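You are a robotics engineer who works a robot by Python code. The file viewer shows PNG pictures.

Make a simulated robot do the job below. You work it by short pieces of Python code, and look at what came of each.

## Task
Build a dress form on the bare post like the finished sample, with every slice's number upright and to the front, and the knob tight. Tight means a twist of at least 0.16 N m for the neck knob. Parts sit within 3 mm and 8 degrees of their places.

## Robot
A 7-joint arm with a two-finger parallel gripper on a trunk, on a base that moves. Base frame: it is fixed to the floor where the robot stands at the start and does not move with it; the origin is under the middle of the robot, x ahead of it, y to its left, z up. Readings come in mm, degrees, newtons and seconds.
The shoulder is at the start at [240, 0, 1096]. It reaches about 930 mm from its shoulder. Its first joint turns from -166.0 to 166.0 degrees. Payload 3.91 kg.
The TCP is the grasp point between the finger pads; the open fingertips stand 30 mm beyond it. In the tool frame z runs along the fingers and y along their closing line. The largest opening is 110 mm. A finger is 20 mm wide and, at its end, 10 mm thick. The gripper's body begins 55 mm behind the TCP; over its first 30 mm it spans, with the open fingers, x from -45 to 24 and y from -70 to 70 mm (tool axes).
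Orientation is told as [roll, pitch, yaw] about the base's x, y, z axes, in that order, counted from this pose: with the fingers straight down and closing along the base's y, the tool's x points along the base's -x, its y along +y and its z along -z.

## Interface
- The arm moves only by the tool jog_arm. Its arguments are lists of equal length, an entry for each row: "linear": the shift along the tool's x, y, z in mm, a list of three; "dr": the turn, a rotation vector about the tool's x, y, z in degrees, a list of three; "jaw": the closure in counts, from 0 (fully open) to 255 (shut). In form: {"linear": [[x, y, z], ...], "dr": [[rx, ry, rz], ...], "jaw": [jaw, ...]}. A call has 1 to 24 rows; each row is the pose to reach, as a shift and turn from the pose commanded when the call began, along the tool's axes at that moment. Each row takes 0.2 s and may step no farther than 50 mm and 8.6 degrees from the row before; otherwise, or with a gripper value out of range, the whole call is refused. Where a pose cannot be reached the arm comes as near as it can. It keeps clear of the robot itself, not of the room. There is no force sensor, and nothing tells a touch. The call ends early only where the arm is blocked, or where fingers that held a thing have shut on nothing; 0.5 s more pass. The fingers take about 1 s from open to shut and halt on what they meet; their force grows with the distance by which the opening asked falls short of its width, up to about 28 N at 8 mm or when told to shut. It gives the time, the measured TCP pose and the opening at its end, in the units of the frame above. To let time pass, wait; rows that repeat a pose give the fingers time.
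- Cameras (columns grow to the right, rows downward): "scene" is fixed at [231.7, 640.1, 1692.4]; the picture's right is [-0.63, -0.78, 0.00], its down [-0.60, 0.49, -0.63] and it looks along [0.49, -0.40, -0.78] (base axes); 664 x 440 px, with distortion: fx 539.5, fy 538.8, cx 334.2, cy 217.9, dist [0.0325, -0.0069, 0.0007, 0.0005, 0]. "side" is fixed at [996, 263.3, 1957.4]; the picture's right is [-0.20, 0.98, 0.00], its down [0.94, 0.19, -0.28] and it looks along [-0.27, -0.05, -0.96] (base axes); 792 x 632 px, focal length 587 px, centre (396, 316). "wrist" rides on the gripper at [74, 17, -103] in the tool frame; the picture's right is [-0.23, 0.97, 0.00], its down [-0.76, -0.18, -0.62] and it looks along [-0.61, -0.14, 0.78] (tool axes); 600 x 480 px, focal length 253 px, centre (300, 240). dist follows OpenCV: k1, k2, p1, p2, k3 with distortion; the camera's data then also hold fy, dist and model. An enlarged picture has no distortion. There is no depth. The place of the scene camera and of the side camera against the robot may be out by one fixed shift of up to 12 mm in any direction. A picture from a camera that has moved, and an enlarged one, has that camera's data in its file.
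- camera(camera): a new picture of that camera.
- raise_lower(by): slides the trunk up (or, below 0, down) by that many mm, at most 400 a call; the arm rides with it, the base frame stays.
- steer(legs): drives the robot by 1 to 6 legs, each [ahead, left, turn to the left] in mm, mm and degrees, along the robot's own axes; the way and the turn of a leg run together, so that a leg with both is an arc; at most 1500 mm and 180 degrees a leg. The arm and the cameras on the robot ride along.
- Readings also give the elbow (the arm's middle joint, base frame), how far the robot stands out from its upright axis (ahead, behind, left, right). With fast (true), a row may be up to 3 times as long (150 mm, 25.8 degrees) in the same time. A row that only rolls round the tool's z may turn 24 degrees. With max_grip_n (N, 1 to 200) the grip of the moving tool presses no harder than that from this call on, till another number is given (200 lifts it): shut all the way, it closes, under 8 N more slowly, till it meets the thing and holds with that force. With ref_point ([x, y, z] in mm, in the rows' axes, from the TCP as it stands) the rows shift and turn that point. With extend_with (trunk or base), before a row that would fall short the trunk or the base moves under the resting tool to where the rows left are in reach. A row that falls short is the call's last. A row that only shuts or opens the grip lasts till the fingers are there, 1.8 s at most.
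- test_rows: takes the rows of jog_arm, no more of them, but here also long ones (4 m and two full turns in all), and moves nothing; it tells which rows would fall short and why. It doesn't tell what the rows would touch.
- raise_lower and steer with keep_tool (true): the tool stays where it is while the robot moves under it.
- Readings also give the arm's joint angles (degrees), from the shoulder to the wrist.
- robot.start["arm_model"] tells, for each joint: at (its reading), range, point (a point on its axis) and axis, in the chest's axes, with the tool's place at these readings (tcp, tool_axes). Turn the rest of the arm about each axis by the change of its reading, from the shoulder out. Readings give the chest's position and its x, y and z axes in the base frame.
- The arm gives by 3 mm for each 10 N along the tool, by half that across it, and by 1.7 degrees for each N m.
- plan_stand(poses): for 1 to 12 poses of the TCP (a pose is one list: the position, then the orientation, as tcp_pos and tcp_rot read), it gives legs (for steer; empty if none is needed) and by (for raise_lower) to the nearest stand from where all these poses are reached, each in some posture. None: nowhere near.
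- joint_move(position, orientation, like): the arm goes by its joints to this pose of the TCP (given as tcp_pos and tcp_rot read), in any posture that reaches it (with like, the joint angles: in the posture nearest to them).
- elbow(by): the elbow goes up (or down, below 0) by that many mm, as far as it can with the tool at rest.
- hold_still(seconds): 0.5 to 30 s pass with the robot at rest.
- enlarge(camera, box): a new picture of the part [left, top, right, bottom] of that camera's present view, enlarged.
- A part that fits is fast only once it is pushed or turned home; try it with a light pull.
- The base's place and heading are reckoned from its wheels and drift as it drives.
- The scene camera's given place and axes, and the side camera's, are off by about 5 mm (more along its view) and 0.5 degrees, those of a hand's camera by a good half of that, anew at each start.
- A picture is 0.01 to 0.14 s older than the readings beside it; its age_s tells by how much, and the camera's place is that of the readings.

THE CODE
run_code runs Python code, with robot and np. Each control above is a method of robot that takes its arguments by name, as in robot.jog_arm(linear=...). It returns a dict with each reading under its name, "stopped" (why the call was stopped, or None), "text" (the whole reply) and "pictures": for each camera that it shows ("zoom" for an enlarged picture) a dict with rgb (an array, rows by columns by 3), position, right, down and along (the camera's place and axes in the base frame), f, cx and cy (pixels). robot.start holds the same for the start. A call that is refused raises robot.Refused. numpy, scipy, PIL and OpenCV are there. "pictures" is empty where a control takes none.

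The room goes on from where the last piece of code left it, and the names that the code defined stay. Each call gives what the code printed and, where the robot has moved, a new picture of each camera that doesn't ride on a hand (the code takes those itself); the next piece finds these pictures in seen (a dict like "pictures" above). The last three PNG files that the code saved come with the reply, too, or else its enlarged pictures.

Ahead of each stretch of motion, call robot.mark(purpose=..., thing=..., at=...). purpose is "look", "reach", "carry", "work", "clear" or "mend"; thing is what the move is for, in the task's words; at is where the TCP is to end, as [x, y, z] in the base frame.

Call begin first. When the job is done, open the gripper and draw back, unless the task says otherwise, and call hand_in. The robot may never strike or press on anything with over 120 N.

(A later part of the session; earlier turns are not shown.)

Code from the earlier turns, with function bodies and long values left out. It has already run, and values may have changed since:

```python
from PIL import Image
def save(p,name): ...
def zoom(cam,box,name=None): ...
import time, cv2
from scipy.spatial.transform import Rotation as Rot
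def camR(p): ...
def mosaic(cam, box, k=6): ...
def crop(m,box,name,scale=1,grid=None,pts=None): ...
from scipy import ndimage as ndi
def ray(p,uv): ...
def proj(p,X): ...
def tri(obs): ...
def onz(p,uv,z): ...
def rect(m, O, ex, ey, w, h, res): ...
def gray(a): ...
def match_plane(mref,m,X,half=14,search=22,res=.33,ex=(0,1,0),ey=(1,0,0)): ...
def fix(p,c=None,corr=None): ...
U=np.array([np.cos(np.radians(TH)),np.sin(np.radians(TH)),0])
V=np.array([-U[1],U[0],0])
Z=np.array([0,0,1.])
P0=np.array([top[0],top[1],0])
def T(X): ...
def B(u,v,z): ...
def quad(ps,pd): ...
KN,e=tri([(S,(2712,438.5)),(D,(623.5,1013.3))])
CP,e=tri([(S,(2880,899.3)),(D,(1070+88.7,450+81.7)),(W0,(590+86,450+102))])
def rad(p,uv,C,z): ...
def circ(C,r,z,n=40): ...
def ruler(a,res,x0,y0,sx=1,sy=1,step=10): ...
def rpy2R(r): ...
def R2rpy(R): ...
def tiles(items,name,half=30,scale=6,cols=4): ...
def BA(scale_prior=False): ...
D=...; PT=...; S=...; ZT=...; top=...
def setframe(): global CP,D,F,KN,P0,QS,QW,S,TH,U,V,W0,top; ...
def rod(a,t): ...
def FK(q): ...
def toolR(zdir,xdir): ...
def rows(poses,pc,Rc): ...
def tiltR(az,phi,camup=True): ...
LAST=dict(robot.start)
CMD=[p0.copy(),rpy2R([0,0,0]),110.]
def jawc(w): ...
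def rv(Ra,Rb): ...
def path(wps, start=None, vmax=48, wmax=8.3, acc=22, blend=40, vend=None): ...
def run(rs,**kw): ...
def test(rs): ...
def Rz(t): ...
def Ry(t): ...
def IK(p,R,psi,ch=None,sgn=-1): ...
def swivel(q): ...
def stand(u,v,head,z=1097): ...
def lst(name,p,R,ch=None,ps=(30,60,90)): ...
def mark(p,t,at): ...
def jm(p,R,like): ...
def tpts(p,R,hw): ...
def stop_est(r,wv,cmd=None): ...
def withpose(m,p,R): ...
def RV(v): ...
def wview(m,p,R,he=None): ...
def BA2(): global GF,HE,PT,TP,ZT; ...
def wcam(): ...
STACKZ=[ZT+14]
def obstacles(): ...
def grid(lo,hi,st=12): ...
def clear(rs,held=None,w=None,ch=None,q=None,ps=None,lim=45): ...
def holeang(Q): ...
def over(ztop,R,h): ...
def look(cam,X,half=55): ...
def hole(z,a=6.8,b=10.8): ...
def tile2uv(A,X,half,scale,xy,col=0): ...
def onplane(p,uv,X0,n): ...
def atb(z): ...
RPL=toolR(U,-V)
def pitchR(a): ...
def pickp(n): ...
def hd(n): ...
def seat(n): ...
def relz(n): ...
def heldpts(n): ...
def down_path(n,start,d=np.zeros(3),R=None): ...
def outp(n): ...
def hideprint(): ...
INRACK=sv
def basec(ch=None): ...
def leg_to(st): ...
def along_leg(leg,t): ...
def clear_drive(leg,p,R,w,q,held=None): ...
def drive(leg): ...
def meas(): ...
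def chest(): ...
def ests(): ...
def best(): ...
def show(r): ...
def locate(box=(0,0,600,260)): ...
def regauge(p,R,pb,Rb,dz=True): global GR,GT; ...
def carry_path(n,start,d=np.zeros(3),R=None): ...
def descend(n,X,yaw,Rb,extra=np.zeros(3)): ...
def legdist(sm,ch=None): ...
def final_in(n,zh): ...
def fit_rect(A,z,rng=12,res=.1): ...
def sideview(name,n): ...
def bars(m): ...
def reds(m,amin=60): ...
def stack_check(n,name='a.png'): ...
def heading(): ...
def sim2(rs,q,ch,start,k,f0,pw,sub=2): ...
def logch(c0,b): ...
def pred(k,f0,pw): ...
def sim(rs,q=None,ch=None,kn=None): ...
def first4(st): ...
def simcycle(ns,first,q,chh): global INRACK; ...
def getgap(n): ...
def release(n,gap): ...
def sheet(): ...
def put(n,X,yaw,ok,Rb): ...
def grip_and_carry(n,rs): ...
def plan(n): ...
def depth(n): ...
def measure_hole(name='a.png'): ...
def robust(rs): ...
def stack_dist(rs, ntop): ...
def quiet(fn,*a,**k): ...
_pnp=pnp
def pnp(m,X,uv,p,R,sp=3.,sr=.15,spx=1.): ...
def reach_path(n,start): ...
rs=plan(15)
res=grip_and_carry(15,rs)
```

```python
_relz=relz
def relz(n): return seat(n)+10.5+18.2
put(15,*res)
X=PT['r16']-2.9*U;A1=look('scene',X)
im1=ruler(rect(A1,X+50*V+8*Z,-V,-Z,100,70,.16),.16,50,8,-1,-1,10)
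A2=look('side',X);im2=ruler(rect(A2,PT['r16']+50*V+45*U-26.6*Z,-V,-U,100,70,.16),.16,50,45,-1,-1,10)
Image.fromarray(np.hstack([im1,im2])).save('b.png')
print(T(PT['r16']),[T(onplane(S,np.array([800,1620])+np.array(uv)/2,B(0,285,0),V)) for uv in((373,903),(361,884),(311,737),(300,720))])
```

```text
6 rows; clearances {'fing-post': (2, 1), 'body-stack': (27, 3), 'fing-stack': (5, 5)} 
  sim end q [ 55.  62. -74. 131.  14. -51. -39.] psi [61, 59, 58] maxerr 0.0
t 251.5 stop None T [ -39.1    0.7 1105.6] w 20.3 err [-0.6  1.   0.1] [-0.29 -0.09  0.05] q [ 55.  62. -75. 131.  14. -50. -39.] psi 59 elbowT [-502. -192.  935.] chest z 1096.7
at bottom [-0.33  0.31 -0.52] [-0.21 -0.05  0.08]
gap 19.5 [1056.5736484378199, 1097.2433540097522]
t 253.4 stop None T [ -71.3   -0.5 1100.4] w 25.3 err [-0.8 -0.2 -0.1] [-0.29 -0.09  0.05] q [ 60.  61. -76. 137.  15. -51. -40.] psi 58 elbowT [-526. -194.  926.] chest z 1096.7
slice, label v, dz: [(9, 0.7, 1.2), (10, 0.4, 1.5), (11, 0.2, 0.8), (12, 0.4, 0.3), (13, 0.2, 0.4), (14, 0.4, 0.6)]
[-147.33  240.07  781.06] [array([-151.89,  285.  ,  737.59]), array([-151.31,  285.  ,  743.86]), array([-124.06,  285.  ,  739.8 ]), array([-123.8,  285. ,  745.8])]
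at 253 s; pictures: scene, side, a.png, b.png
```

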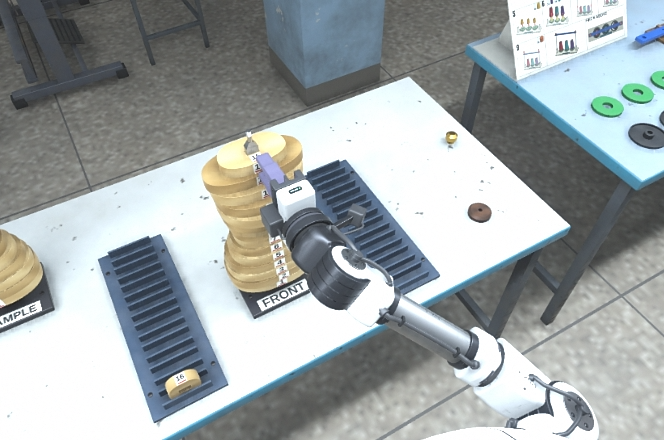

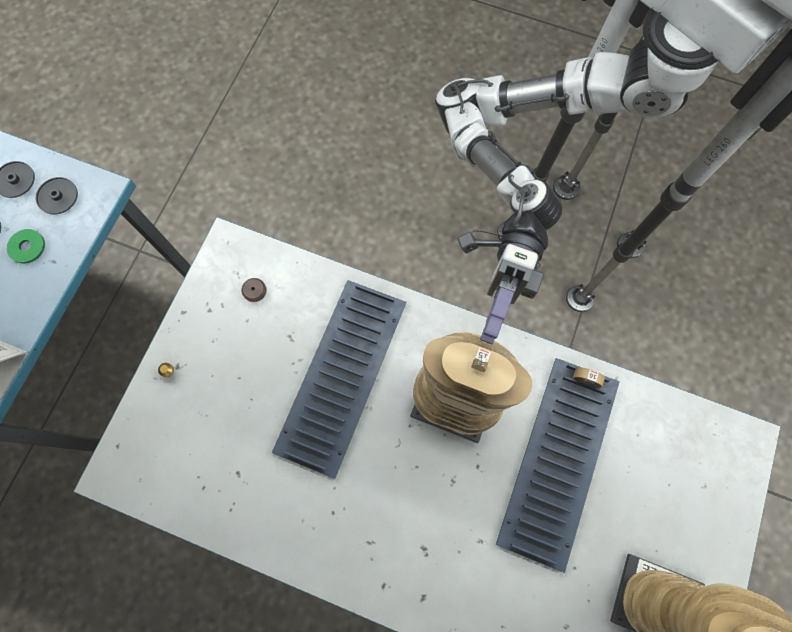

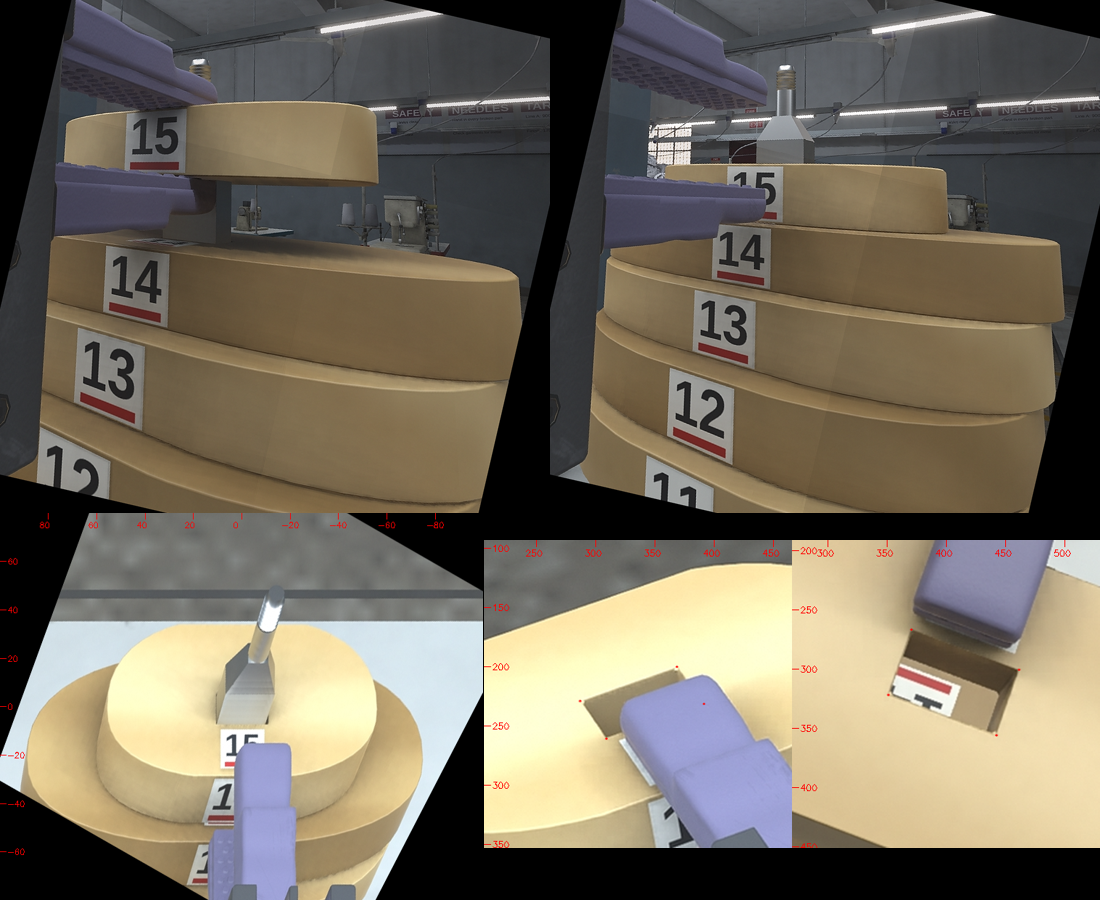

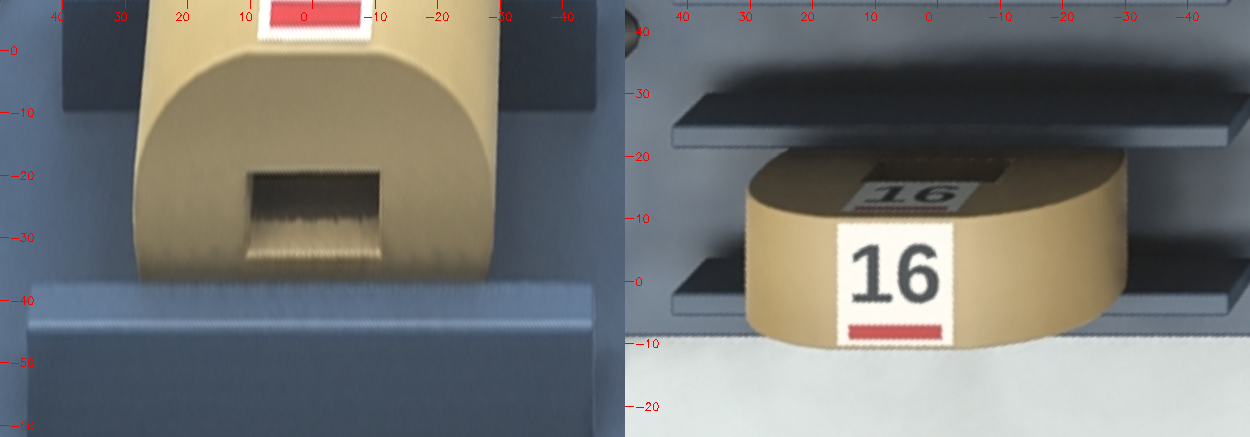

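```python
INRACK.discard(16);t16=T(PT['r16'])
for sgn in (1,-1):
    Rk=toolR(-Z,sgn*U);Rl=toolR(U,sgn*Z);pk=B(t16[0]+7.6+2.5,t16[1],748+30);s0=T(CMD[0])
    Rm=RV(V*45)@RPL@RV([0,0,.4*np.degrees(Rot.from_matrix(RPL.T@Rl).as_rotvec()[2])])
    rs=path([(B(-135,75,1055),Rm,60),(pk+90*Z,Rk,74),(pk+45*Z,Rk,74,30),(pk,Rk,74,15)],blend=24)
    clear(rs);print(test(rs),stack_dist(rs[:12],15));q=sim(rs)[-1][0]
    pO=B(-23.5,0,top[2]+10+10.5+2.5)
    rs2=path([(pk+25*Z,Rk,0,25),(pk+70*Z,Rk,0),(B(-110,170,1100),RV(V*32)@Rl,0),(pO+28*Z+55*V-25*U,Rl,0),(pO,Rl,0)],start=[pk,Rk,0],blend=42)
    held16=grid([-13,-30,-3],[13,30,51])
    clear(rs2,held16,58,q=q);print(test(rs+rs2),legdist(sim(rs2,q))[-1])
    print('sample neck px',proj(wview(wcam(),pO,Rl),B(220,489,1140)),proj(wview(wcam(),pO-50*Z-60*U,Rl),B(220,489,1140)))
```

```text
21 rows; clearances {'fing-post': (37, 0), 'fing-stack': (0, 0), 'cam-stack': (24, 12), 'fing-rack1': (0, 20), 'fing-table': (29, 20)} 
  sim end q [  12.   89. -106.  108.   84.  -75. -109.] psi [60, 76, 90, 96, 98, 99, 99, 99] maxerr 0.0
every row is in reach [9, 13, 20, 25, 35, 43, 51, 59, 71, 84, 101, 108]
16 rows; clearances {'fing-rack1': (10, 0), 'held-table': (25, 0), 'held-rack1': (0, 0), 'fing-stack': (13, 10), 'held-stack': (16, 10), 'fing-post': (20, 14), 'held-post': (10, 15), 'body-stack': (23, 15)} 
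  sim end q [ 56.  93. -81. 127.  14. -46. -98.] psi [99, 101, 105, 104, 95, 88, 88] maxerr 0.0
every row is in reach 197
sample neck px [  7.17 206.09] [ 11.89 162.27]
21 rows; clearances {'fing-post': (37, 0), 'fing-stack': (0, 0), 'fing-rack1': (0, 20), 'fing-table': (29, 20)} 
  sim end q [ 16.  64. -89. 108.  66. -99.  65.] psi [58, 59, 57, 61, 63, 63, 67, 68] maxerr 0.0
every row is in reach [9, 12, 21, 28, 36, 39, 43, 43, 43, 51, 67, 85]
16 rows; clearances {'fing-rack1': (10, 0), 'held-table': (25, 0), 'held-rack1': (0, 0), 'fing-stack': (13, 10), 'held-stack': (16, 10), 'fing-post': (20, 14), 'held-post': (10, 15), 'body-stack': (43, 15)} 
  sim end q [ 52.  75. -71. 127.  20. -51.  59.] psi [69, 73, 78, 79, 73, 68, 68] maxerr 0.0
every row is in reach 201
sample neck px [795.72 -34.6 ] [684.63  32.62]
at 253 s; pictures: scene, side
```

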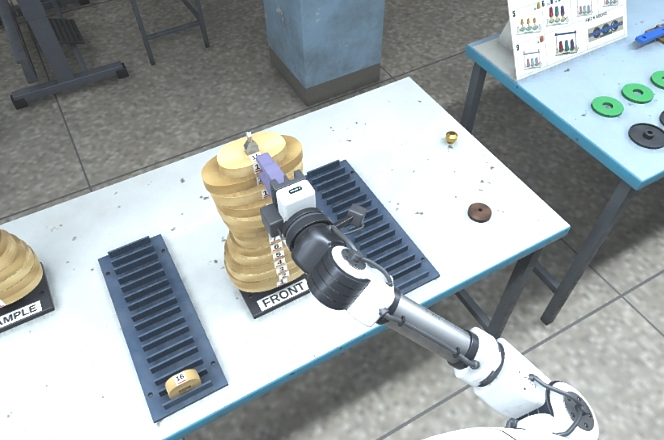

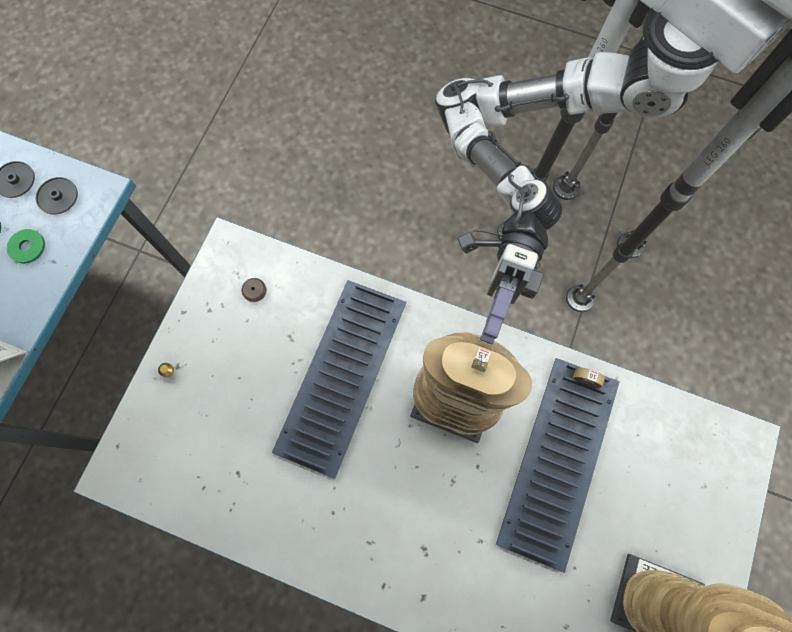

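```python
Rk=toolR(-Z,U);Rl=toolR(U,Z);pk=B(t16[0]+7.6+2.5,t16[1],748+30)
Rm=RV(V*45)@RPL@RV([0,0,.4*np.degrees(Rot.from_matrix(RPL.T@Rl).as_rotvec()[2])])
rs=path([(B(-142,115,1050),Rm,60),(pk+90*Z,Rk,74),(pk+42*Z,Rk,74)],blend=30)
clear(rs);tx=test(rs);assert 'every row' in tx
mark('reach','slice 16',pk);run(rs)
pb,Rb=best();m=wview(mosaic('wrist',[200,120,400,290]),pb,Rb)
c=[T(onz(m,c,t16[2])) for c,h,a in reds(m,200)];print(np.array(c)-t16,(pb-CMD[0])@np.c_[U,V,Z])
lab=np.array([PT['r16']+a*U+b*V for a in(-1.9,17.1) for b in(-9.2,9.2)])
crop(m,[0,0,1200,1020],'a.png',scale=.6,pts=proj(m,lab))
A1=look('scene',pk);tiles([(A1,proj(A1,pb-30*Z),proj(A1,tpts(pb,Rb,LAST['gripper_width']/2+.7)))],'b.png',half=160,scale=2,cols=1)
```

```text
18 rows; clearances {'fing-post': (37, 0), 'fing-stack': (0, 0), 'cam-stack': (36, 11), 'fing-rack1': (35, 17)} 
  sim end q [  14.   90. -101.  110.   86.  -80. -109.] psi [60, 76, 89, 93, 95, 96, 96] maxerr 0.0
t 257.4 stop None T [-136.1  241.2  821.2] w 74.2 err [1.3 0.9 1.2] [ 0.08 -0.12  0.25] q [  14.   90. -101.  110.   86.  -80. -109.] psi 97 elbowT [-284.  -80. 1090.] chest z 1094.6
[[20.96  0.92  0.  ]
 [ 1.06  1.1   0.  ]] [ 0.67  0.2  -0.13]
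at 257 s; pictures: scene, side, a.png, b.png
```

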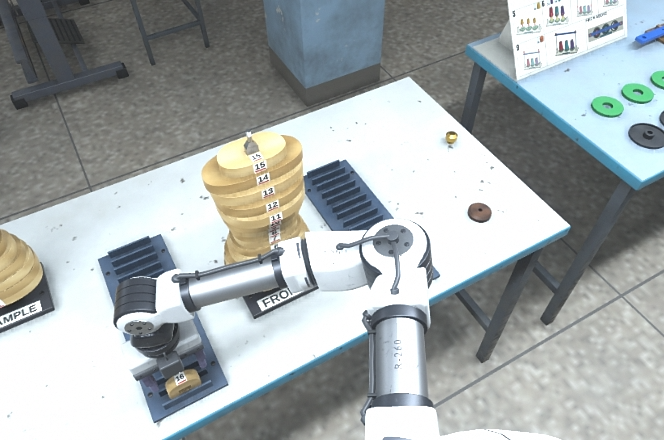

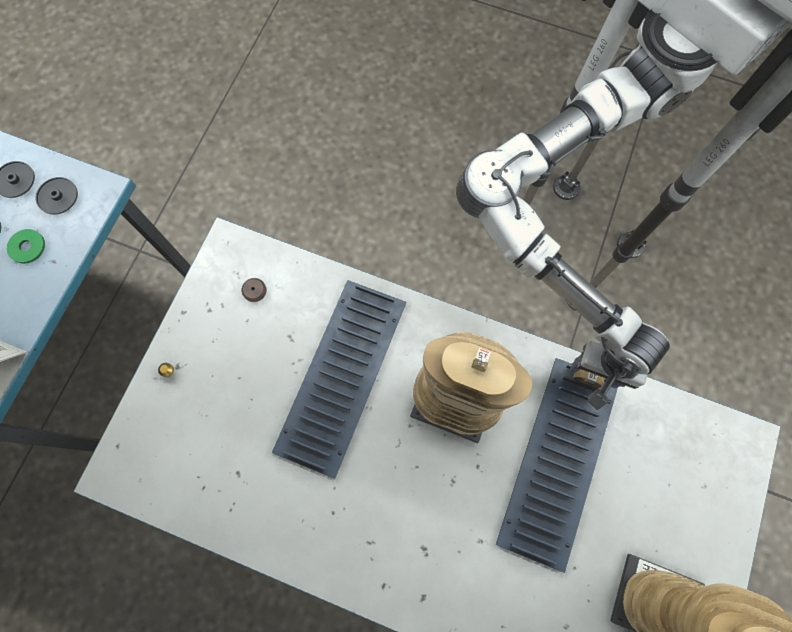

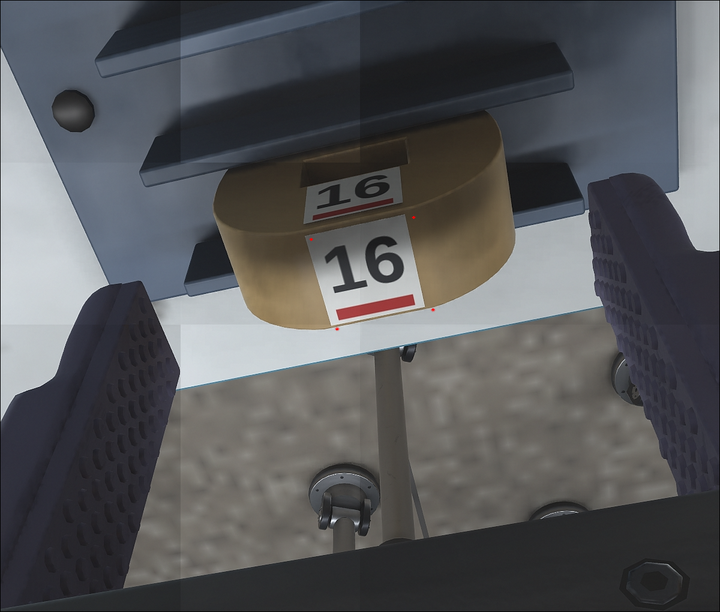

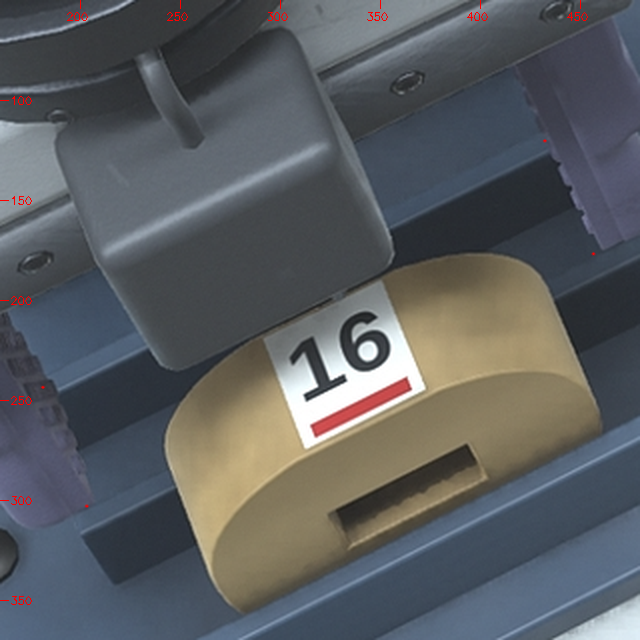

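```python
pg=pk+.9*V-.3*U-.8*Z
r=run(path([(pg,Rk,74,15)])+[(pg,Rk,0)]);assert 54<r['gripper_width']<62
pO=B(-23.5,0,top[2]+10+10.5+2.5)
rs2=path([(pg+25*Z,Rk,0,25),(pg+70*Z,Rk,0),(B(-110,195,1120),RV(V*30)@Rl,0),(pO+32*Z+60*V-25*U,Rl,0),(pO,Rl,0)],blend=42)
clear(rs2,held16,58);tx=test(rs2);assert 'every row' in tx
mark('carry','slice 16',B(-23.5,0,seat(16)+13))
r=run(rs2)
pb,Rb=best();zt=pb[2]+8-.8;Xc=B(0,0,zt);A2=look('side',Xc);A1=look('scene',Xc)
s2,X2,y2=fit_rect(A2,zt);print(s2,T(X2),y2,np.degrees(rv(Rl,Rb)))
m=wview(mosaic('wrist',[0,120,400,290]),pb,Rb)
s3,X3,y3=fit_rect(m,zt);print(s3,T(X3),y3)
pts=X2+(hole(0)-P0)@RV([0,0,y2]).T
tiles([(A,proj(A,Xc),proj(A,pts)) for A in (A1,A2,m)],'a.png',half=180,scale=1.2,cols=3)
crop(m,[0,0,2400,1020],'b.png',scale=.55)
```

```text
t 259.5 stop None T [-136.3  242.3  777.8] w 56.7 err [1.5 1.1 0.6] [ 0.05 -0.31  0.05] q [  13.   87. -105.  109.   82.  -77. -109.] psi 96 elbowT [-281.  -78. 1073.] chest z 1097.8
16 rows; clearances {'fing-rack1': (10, 0), 'held-table': (25, 0), 'held-rack1': (0, 0), 'fing-stack': (37, 10), 'held-stack': (39, 10), 'fing-post': (21, 14), 'held-post': (10, 15), 'body-stack': (23, 15)} 
  sim end q [ 56.  92. -80. 127.  14. -46. -99.] psi [96, 99, 102, 103, 94, 87, 87] maxerr 0.0
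t 263.3 stop None T [ -25.3    0.6 1160.9] w 56.7 err [-1.7  0.9  0. ] [ 0.09 -0.04  0.05] q [  56.   90.  -79.  128.   15.  -47. -102.] psi 85 elbowT [-501. -232. 1103.] chest z 1097.4
(67, 107) 11.772701 [  -3.54   -0.88 1167.84] 0.5 [ 0.08 -0.07 -0.02]
(67, 107) 11.836205 [  -2.05    0.56 1167.84] -0.25
at 263 s; pictures: scene, side, a.png, b.png
```

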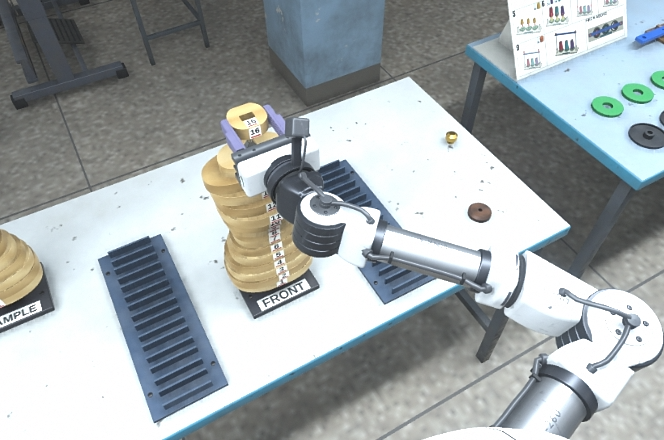

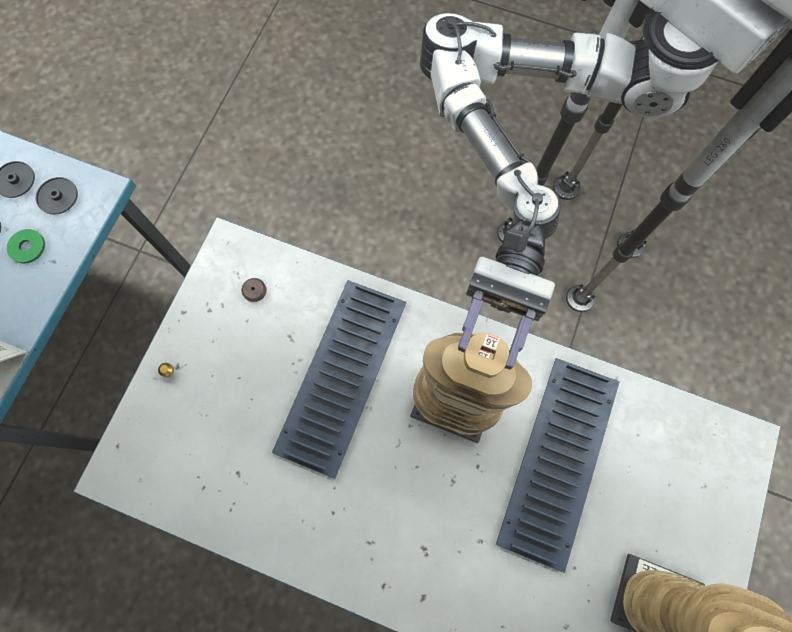

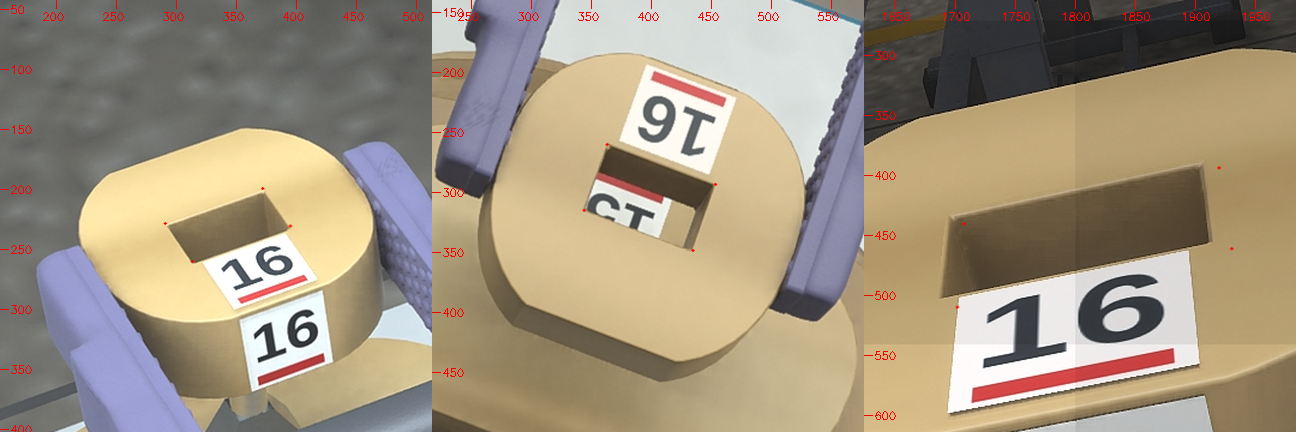

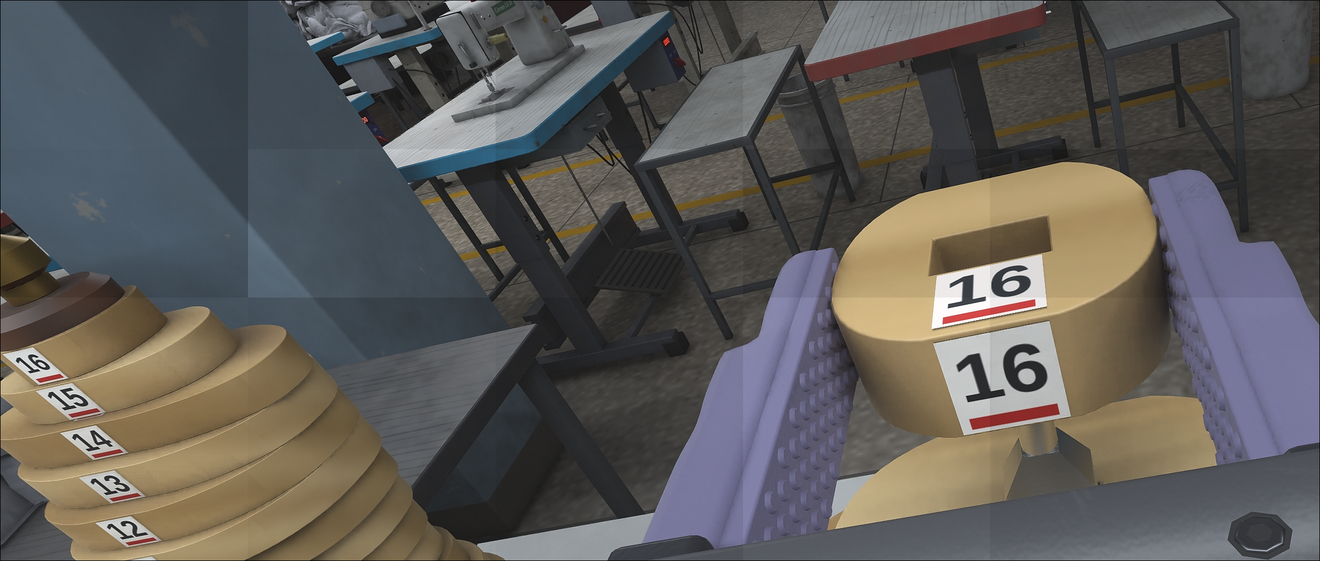

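```python
s1,X1,y1=fit_rect(A1,zt);X,e=tri([(A1,proj(A1,X1)),(A2,proj(A2,X2))]);print(T(X),e,y1);assert e.max()<.4
SAMPLE_VIEW=m
t=T(X);pa=CMD[0]-t[0]*U-t[1]*V;Ra=RV([0,0,-.2])@CMD[1];zb=t[2]-21
rs=path([(atb(top[2]+2),Ra,0,8),(atb(1108),Ra,0,12),(atb(seat(16)+.5),Ra,0,8)],blend=4,acc=12)
run(rs)
pb,Rb=best();zt=seat(16)+21;Xc=B(0,0,zt);A2=look('side',Xc);A1=look('scene',Xc)
m=wview(mosaic('wrist',[200,120,400,290]),pb,Rb)
tiles([(A,proj(A,Xc),proj(A,hole(zt))) for A in (A1,A2)],'a.png',half=180,scale=1.2,cols=2)
crop(m,[0,0,1200,1020],'b.png',scale=.5)
```

```text
(67, 107) [  -3.74   -0.86 1167.15] [0.03 0.03] 0.0
t 264.7 stop None T [ -21.6    2.8 1111.8] w 56.7 err [-1.5  2.2  0.6] [ 0.19 -0.05  0.45] q [  56.   84.  -84.  128.    6.  -46. -101.] psi 82 elbowT [-500. -228. 1059.] chest z 1097.4
at 265 s; pictures: scene, side, a.png, b.png
```

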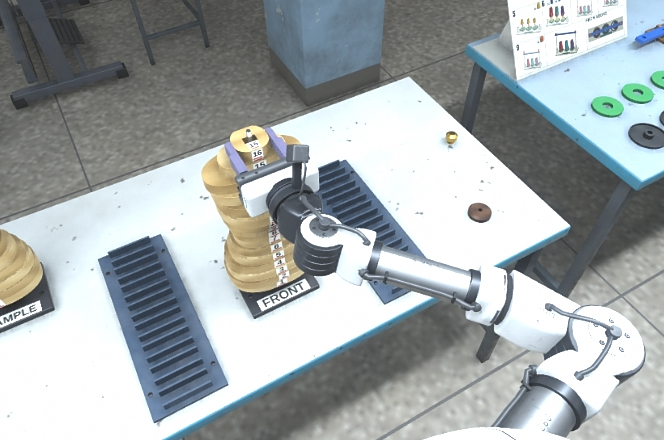

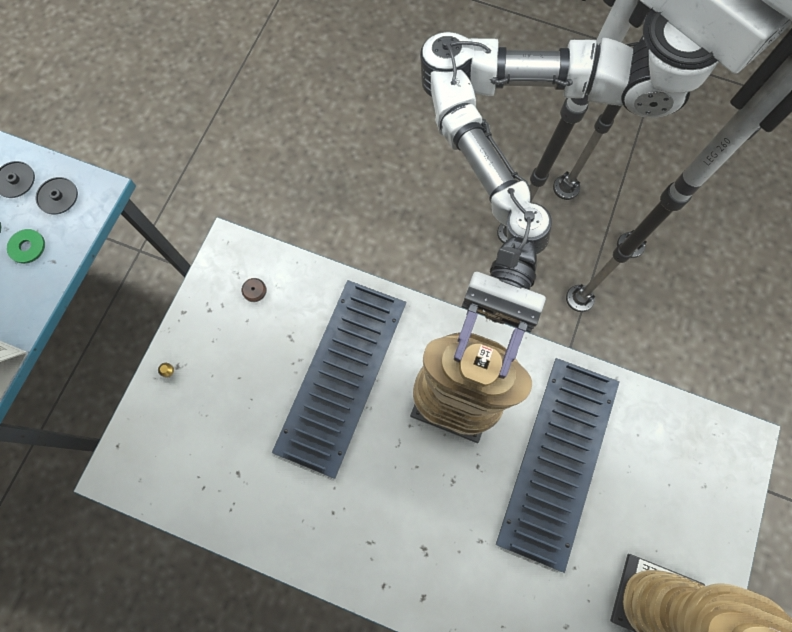

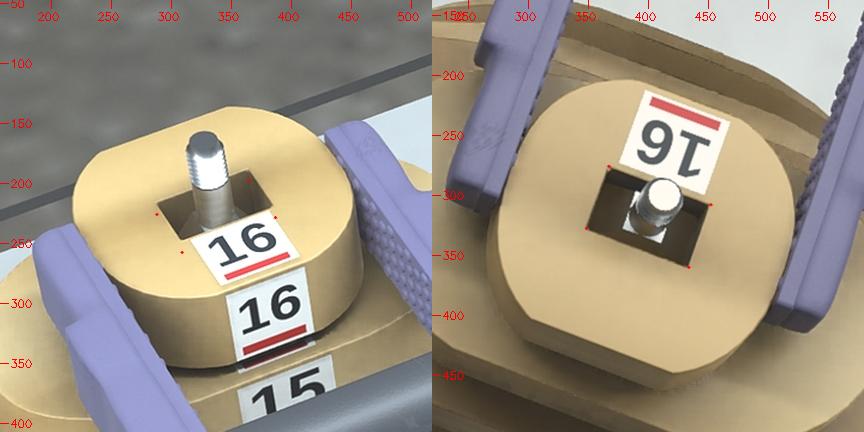

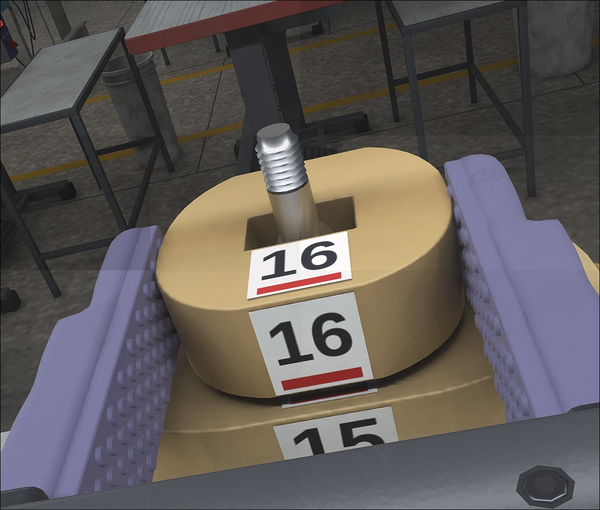

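```python
STACKZ[0]=seat(15)
ST=stand(-465,-425,heading(),1165);leg=leg_to(ST);print(leg)
c,Rc=chest();f,_=along_leg(leg,1);st=[f(CMD[0])+68*Z,CMD[1],76];print(T(st[0]))
pc_=np.r_[CP[:2],ZT+2+30];pk_=np.r_[KN[:2],ZT+8+30]
rs=path([(pc_+150*Z+20*U,pitchR(0)@RPL.T@RV(V*80)@Rl,72),(pc_+35*Z,Rk,72)],start=st,blend=40)
clear(rs,ch=ST,q=LAST['joint angles']);q=sim(rs,LAST['joint angles'],ST)[-1][0]
rs2=path([(pc_+80*Z,Rk,0),(B(-25,-200,1165),Rk,0),(B(0,-30,1200),Rk,0),(B(0,0,1180),Rk,0)],start=[pc_,Rk,0],blend=45)
clear(rs2,grid([-27,-27,18],[27,27,32]),54,ch=ST,q=q);sm=sim(rs2,q,ST);print([(round(x[0][1]),round(x[0][5])) for x in sm]);q=sm[-1][0]
rs3=[(B(0,0,1170),RV([0,0,a])@Rk,0) for a in list(range(0,50,20))+list(range(50,-280,-22))]
for x in sim(rs3,q,ST)[::3]: print(x[0].round(),round(swivel(x[0])),round(x[3],1))
lst('knob',pk_,Rk,ST,(70,100))
```

```text
[346, -438, 0.0]
[ 100.73 -544.15 1179.21]
14 rows; clearances {'fing-table': (37, 13)} 
  sim end q [  37.   93. -120.  117.   79.  -62. -124.] psi [84, 96, 106, 110, 110, 110] maxerr 0.0
17 rows; clearances {'fing-table': (20, 0), 'held-table': (18, 0), 'fing-post': (21, 15), 'held-post': (10, 16)} 
  sim end q [ -38.  113.  -91.   57.  110. -101. -109.] psi [110, 109, 108, 107, 104, 102, 102] maxerr 0.0
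[(92, -61), (95, -63), (99, -66), (101, -69), (103, -72), (106, -74), (108, -77), (110, -80), (112, -83), (113, -87), (115, -91), (116, -95), (116, -97), (115, -99), (115, -101), (113, -102), (113, -101)]
[ -38.  112.  -91.   58.  110. -100. -109.] 102 0.0
[ -38.  110.  -88.   58.  106. -102. -158.] 98 0.0
[ -38.  113.  -93.   58.  111. -100.  -93.] 104 0.0
[-38. 115. -97.  58. 115. -97. -28.] 109 0.0
[ -38.  118. -102.   58.  120.  -95.   37.] 114 0.0
[ -39.  120. -107.   58.  124.  -93.  102.] 119 0.0
knob 70 (array([  15.,   66.,  -80.,   53.,   65.,  -83., -169.]), array([-194., -617., 1022.]), 677, 'OK')
knob 100 (array([  15.,   79., -107.,   53.,   91.,  -70., -166.]), array([-176., -627., 1085.]), 677, 'OK')
at 265 s; pictures: none, as the robot has not moved
```

```python
mark('clear','slice 16',CMD[0]+68*Z)
run([(CMD[0].copy(),CMD[1].copy(),76)])
p_before=np.mean([p for p,R in ests()],0)
r=robot.raise_lower(by=66);LAST.update(r);p_after=np.mean([p for p,R in ests()],0);print(p_after-p_before,r['trunk travel left (down, up)']);CMD[0]=p_after.copy();show(r)
pb,Rb=best();zt=seat(16)+21;Xc=B(0,0,zt);A2=look('side',Xc)
m=wview(mosaic('wrist',[0,120,400,300],k=3),pb,Rb)
tiles([(A2,proj(A2,Xc),proj(A2,hole(zt)))],'a.png',half=180,scale=1.2,cols=1)
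crop(m,[0,0,1200,540],'b.png',scale=.8)
leg=leg_to(ST);print(leg)
print('\n'.join(l for l in quiet(clear_drive,leg,CMD[0],CMD[1],76,LAST['joint angles']).split('\n') if 'sim end' not in l))
```

```text
t 265.5 stop None T [ -19.7    0.7 1111.5] w 75.5 err [ 0.1 -0.2  0.3] [-0.15 -0.37  0.35] q [  56.   83.  -85.  128.    6.  -46. -101.] psi 82 elbowT [-502. -229. 1059.] chest z 1097.4
[-0.05  0.93 65.59] [-678.0, 4.0]
t 266.9 stop None T [ -20.1    1.5 1178. ] w 75.5 err [-0.5 -0.1  0.9] [-0.15 -0.48  0.45] q [  56.   84.  -85.  128.    6.  -46. -101.] psi 82 elbowT [-500. -230. 1127.] chest z 1161.6
[346, -439, 0.0]
0.0 tcp [ -20.    2. 1177.] base [-801.  226.    0.] 1 rows; clearances {'body-post': (69, 0), 'body-stack': (58, 0), 'fing-post': (39, 0), 'wrist-stack': (85, 0)} 
0.2 tcp [   4. -108. 1177.] base [-777.  117.   -0.] 1 rows; clearances {'body-post': (62, 0), 'body-stack': (57, 0), 'fing-post': (53, 0), 'wrist-stack': (73, 0)} 
0.4 tcp [  28. -217. 1177.] base [-753.    8.   -0.] 1 rows; clearances {} 
0.6 tcp [  52. -326. 1177.] base [-729. -102.   -0.] 1 rows; clearances {} 
0.8 tcp [  76. -435. 1177.] base [-705. -211.   -0.] 1 rows; clearances {} 
1.0 tcp [ 101. -544. 1177.] base [-681. -320.   -0.] 1 rows; clearances {}
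at 267 s; pictures: scene, side, a.png, b.png
```

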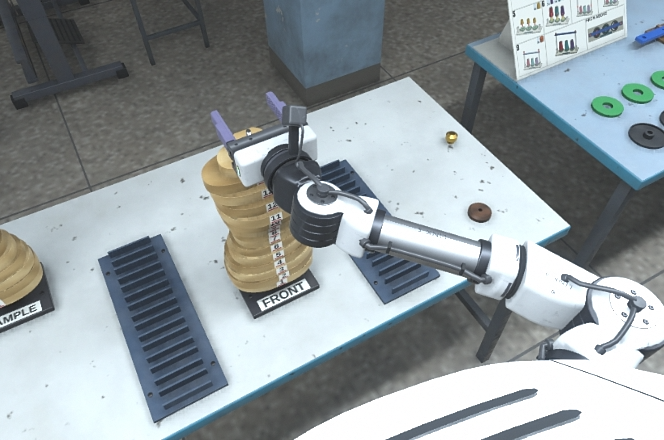

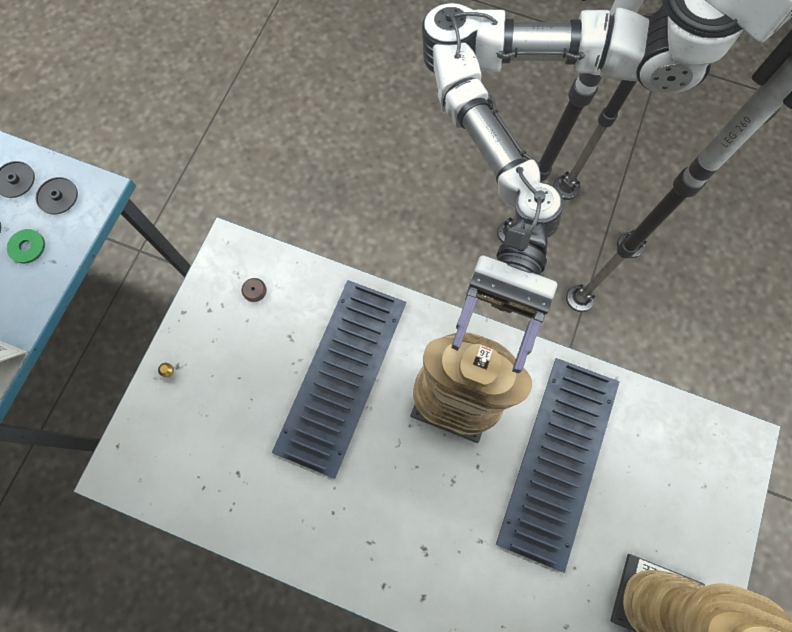

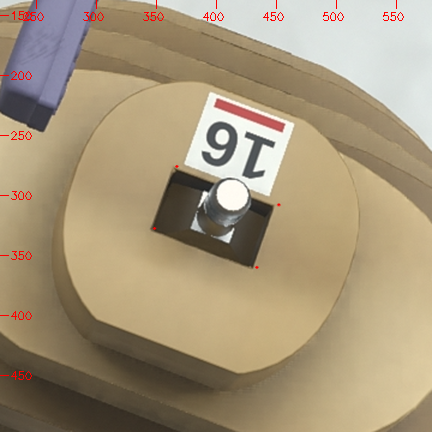

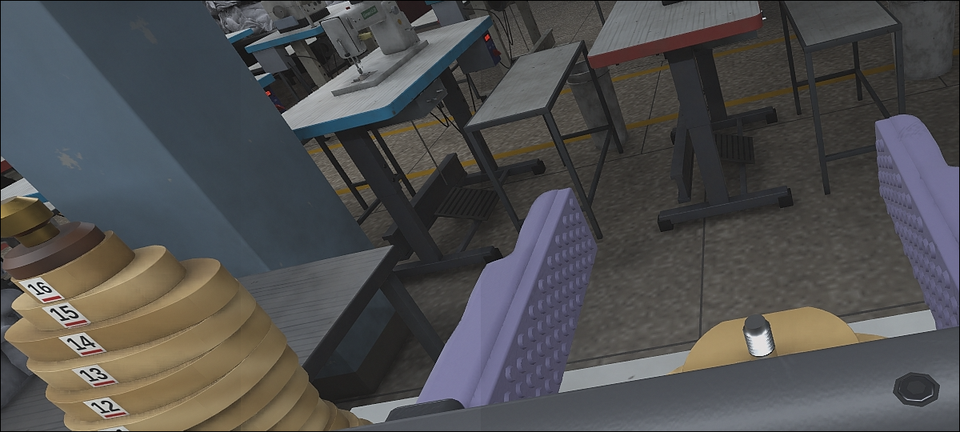

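```python
mark('reach','neck cap',pc_)
r=drive(leg)
rs=path([(pc_+150*Z+20*U,RV(V*80)@Rl,72),(pc_+35*Z,Rk,72)],blend=40)
clear(rs);tx=test(rs);assert 'every row' in tx,tx
run(rs)
pb,Rb=best();m=wview(mosaic('wrist',[100,0,500,290]),pb,Rb)
SPK=[k for k in PT if k[0]=='s']
crop(m,[0,0,2400,1740],'a.png',scale=.45,grid=100,pts=proj(m,np.vstack([[PT[k] for k in SPK],circ(CP,4.6,CP[2],12),circ(CP,22,CP[2]),KN])))
```

```text
t 271.0 stop None T [ 111.2 -527.6 1177.9] w 75.5 err [-1.5  0.5  0.4] [-0.1  -0.29  0.46] q [  56.   84.  -85.  128.    6.  -46. -101.] psi 82 elbowT [-366. -762. 1128.] chest z 1162.1
[86.7, 172.5, -35.8] shoulder [-453.5  -412.96 1162.08]
14 rows; clearances {'fing-table': (37, 13)} 
  sim end q [  39.   95. -121.  119.   79.  -60. -125.] psi [84, 97, 107, 112, 112, 112] maxerr 0.0
t 274.2 stop None T [ -65.6 -492.1  784.3] w 72.7 err [ 3.1 -0.6 -1.5] [-0.25 -0.26  0.55] q [  39.   95. -121.  118.   78.  -60. -125.] psi 111 elbowT [-274. -725. 1171.] chest z 1162.0
at 274 s; pictures: scene, side, a.png
```

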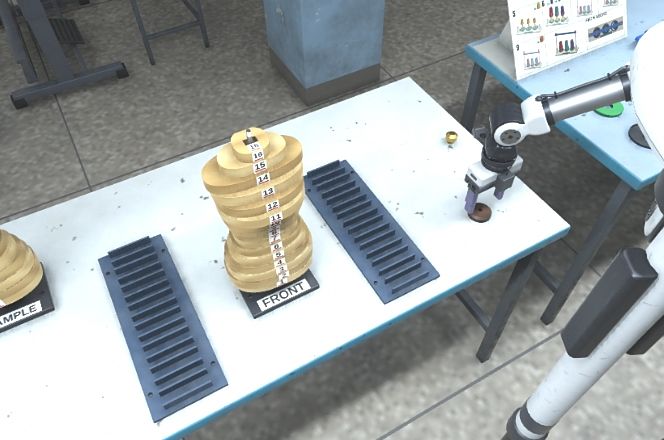

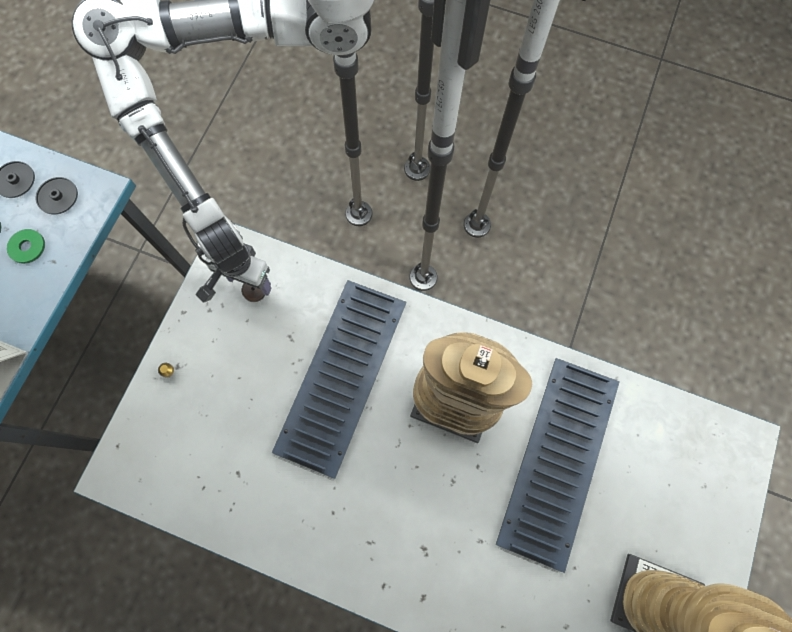

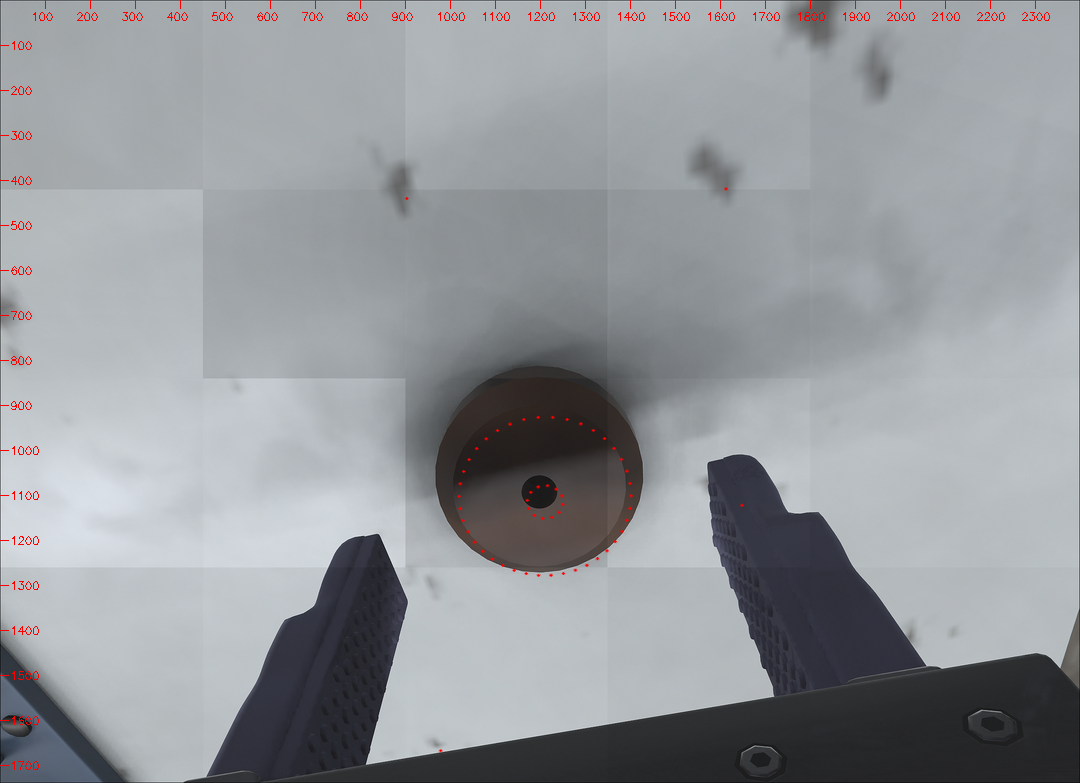

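```python
I=gray(rect(D,B(-190,-635,ZT),V,U,1320,640,.5));dog=cv2.GaussianBlur(I,(0,0),14)-cv2.GaussianBlur(I,(0,0),3)
okm=ndi.minimum_filter(cv2.GaussianBlur(I,(0,0),9),61)>125
jj,ii=np.nonzero((dog==ndi.maximum_filter(dog,41))&(dog>11)&okm)
SPW=np.array([B(-190+(j+.5)*.5,-635+(i+.5)*.5,ZT) for j,i in zip(jj,ii)]);print(len(SPW))
def locate2(m,pb,Rb,extra=(),half=9,sr=.3):
    p,R=pb,Rb;H,Wd=m['rgb'].shape[:2]
    for search in (7,3):
        v=wview(m,p,R);X=[a for a,b in extra];uv=[b for a,b in extra]
        for P_ in SPW:
            c=proj(v,P_)
            if (P_-v['position'])@v['along']<50 or not(40<c[0]<Wd-40 and 40<c[1]<H-40): continue
            Y,q=match_plane(D,v,P_,half=half,search=search,res=.25)
            if q>.88: X.append(P_);uv.append(proj(v,Y))
        p,R,e=_pnp(m,X,uv,pb,Rb,5,sr)
    print(len(X),'points rms',round(e,2),'true-reading',(p-pb)@np.c_[U,V,Z],np.degrees(rv(Rb,R)),'true-cmd',(p-CMD[0])@np.c_[U,V,Z],np.degrees(rv(CMD[1],R)));return p,R
p,R=locate2(m,pb,Rb,[(CP,np.array([539.3,492])/.45)],sr=.15)
```

```text
108
3 points rms 0.58 true-reading [-2.76 -0.81  0.62] [ 0.05 -0.    0.1 ] true-cmd [-0.77 -1.3  -0.46] [-0.3  -0.23  0.58]
at 274 s; pictures: none, as the robot has not moved
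```

```python
regauge(p,R,pb,Rb,dz=False);CMD[0]=p.copy();CMD[1]=RV([-.2,-.23,.38])@CMD[1]
pc_=np.r_[CP[:2],ZT+1.8+30]
r=run(path([(pc_,Rk,72,14)])+[(pc_,Rk,0)]);assert 50<r['gripper_width']<56
pb,Rb=best();m=wview(mosaic('wrist',[100,0,500,290]),pb,Rb)
def darkhole(m,X,r=4.6):
    I=gray(rect(m,X-9*(U+V),U,V,18,18,.05));I=cv2.GaussianBlur(I,(0,0),2);gy,gx=np.gradient(I);a=np.linspace(0,2*np.pi,90,endpoint=False);bst=(-1,)
    for rr in (r-.2,r,r+.2):
        sc=np.zeros_like(I)
        for t_ in a:
            g=np.sqrt(np.clip(gx*np.cos(t_)+gy*np.sin(t_),0,None));sc+=np.roll(g,(-int(round(rr/.05*np.sin(t_))),-int(round(rr/.05*np.cos(t_)))),(0,1))
        j,i=np.unravel_index(sc.argmax(),sc.shape)
        if sc[j,i]>bst[0]: bst=(sc[j,i],X-9*(U+V)+(i+.5)*.05*U+(j+.5)*.05*V,rr)
    return bst[1],bst[2]
Hc,rr=darkhole(m,CP);hC=(Hc-pb)@Rb;print('cap hole top in tool',hC,rr,(pb-CMD[0])@np.c_[U,V,Z])
crop(m,[800,700,1600,1600],'b.png',scale=.6,pts=proj(m,circ(Hc,rr,Hc[2],12)))
zt=top[2]+13.6+7;pO=over(zt,Rk,hC)
rs2=path([(pc_+80*Z,Rk,0),(B(-25,-200,1160),Rk,0),(pO+22*Z-35*V,Rk,0),(pO,Rk,0)],blend=45)
clear(rs2,grid([-27,-27,18],[27,27,32]),54);tx=test(rs2);assert 'every row' in tx,tx
mark('carry','neck cap',over(seat(16)+21+13.6,Rk,hC))
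r=run(rs2)
pb,Rb=best();print((pb-CMD[0])@np.c_[U,V,Z],np.degrees(rv(Rk,Rb)),'hole by readings',T(pb+Rb@hC))
Xc=B(0,0,zt-12);A1=look('scene',Xc);m=wview(mosaic('wrist',[0,0,600,290]),pb,Rb)
Hw=pb+Rb@hC;pts=np.vstack([circ(Hw,4.6,Hw[2],12),circ(Hw,22,Hw[2]),circ(Hw,26.8,Hw[2]-13.6)])
tiles([(A1,proj(A1,Xc),proj(A1,pts))],'a.png',half=150,scale=2.2,cols=1)
crop(m,[0,0,3600,1740],'c.png',scale=.33,pts=proj(m,np.vstack([pts[:12],SPW])))
```

```text
t 276.5 stop None T [ -69.6 -493.3  749.5] w 52.5 err [-1.1 -1.2 -1.1] [-0.02 -0.1   0.05] q [  38.   91. -124.  115.   75.  -59. -124.] psi 111 elbowT [-267. -720. 1149.] chest z 1161.8
cap hole top in tool [ 0.39 -0.05 17.5 ] 4.6 [-0.58 -0.4  -0.67]
17 rows; clearances {'fing-table': (20, 0), 'held-table': (18, 0), 'fing-post': (17, 15), 'held-post': (6, 16)} 
  sim end q [ -34.  113.  -90.   62.  111. -101. -107.] psi [111, 110, 109, 108, 105, 103, 102] maxerr 0.0
t 280.4 stop None T [  -1.    -0.8 1177.1] w 52.5 err [-0.7 -0.7  1.1] [-0.02 -0.1   0.05] q [ -34.  112.  -89.   62.  110. -101. -107.] psi 101 elbowT [-132. -325. 1302.] chest z 1162.2
[-0.56 -0.37  0.35] [-0.1  -0.03  0.09] hole by readings [  -0.54   -0.4  1158.81]
at 280 s; pictures: scene, side, b.png, a.png, c.png
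```

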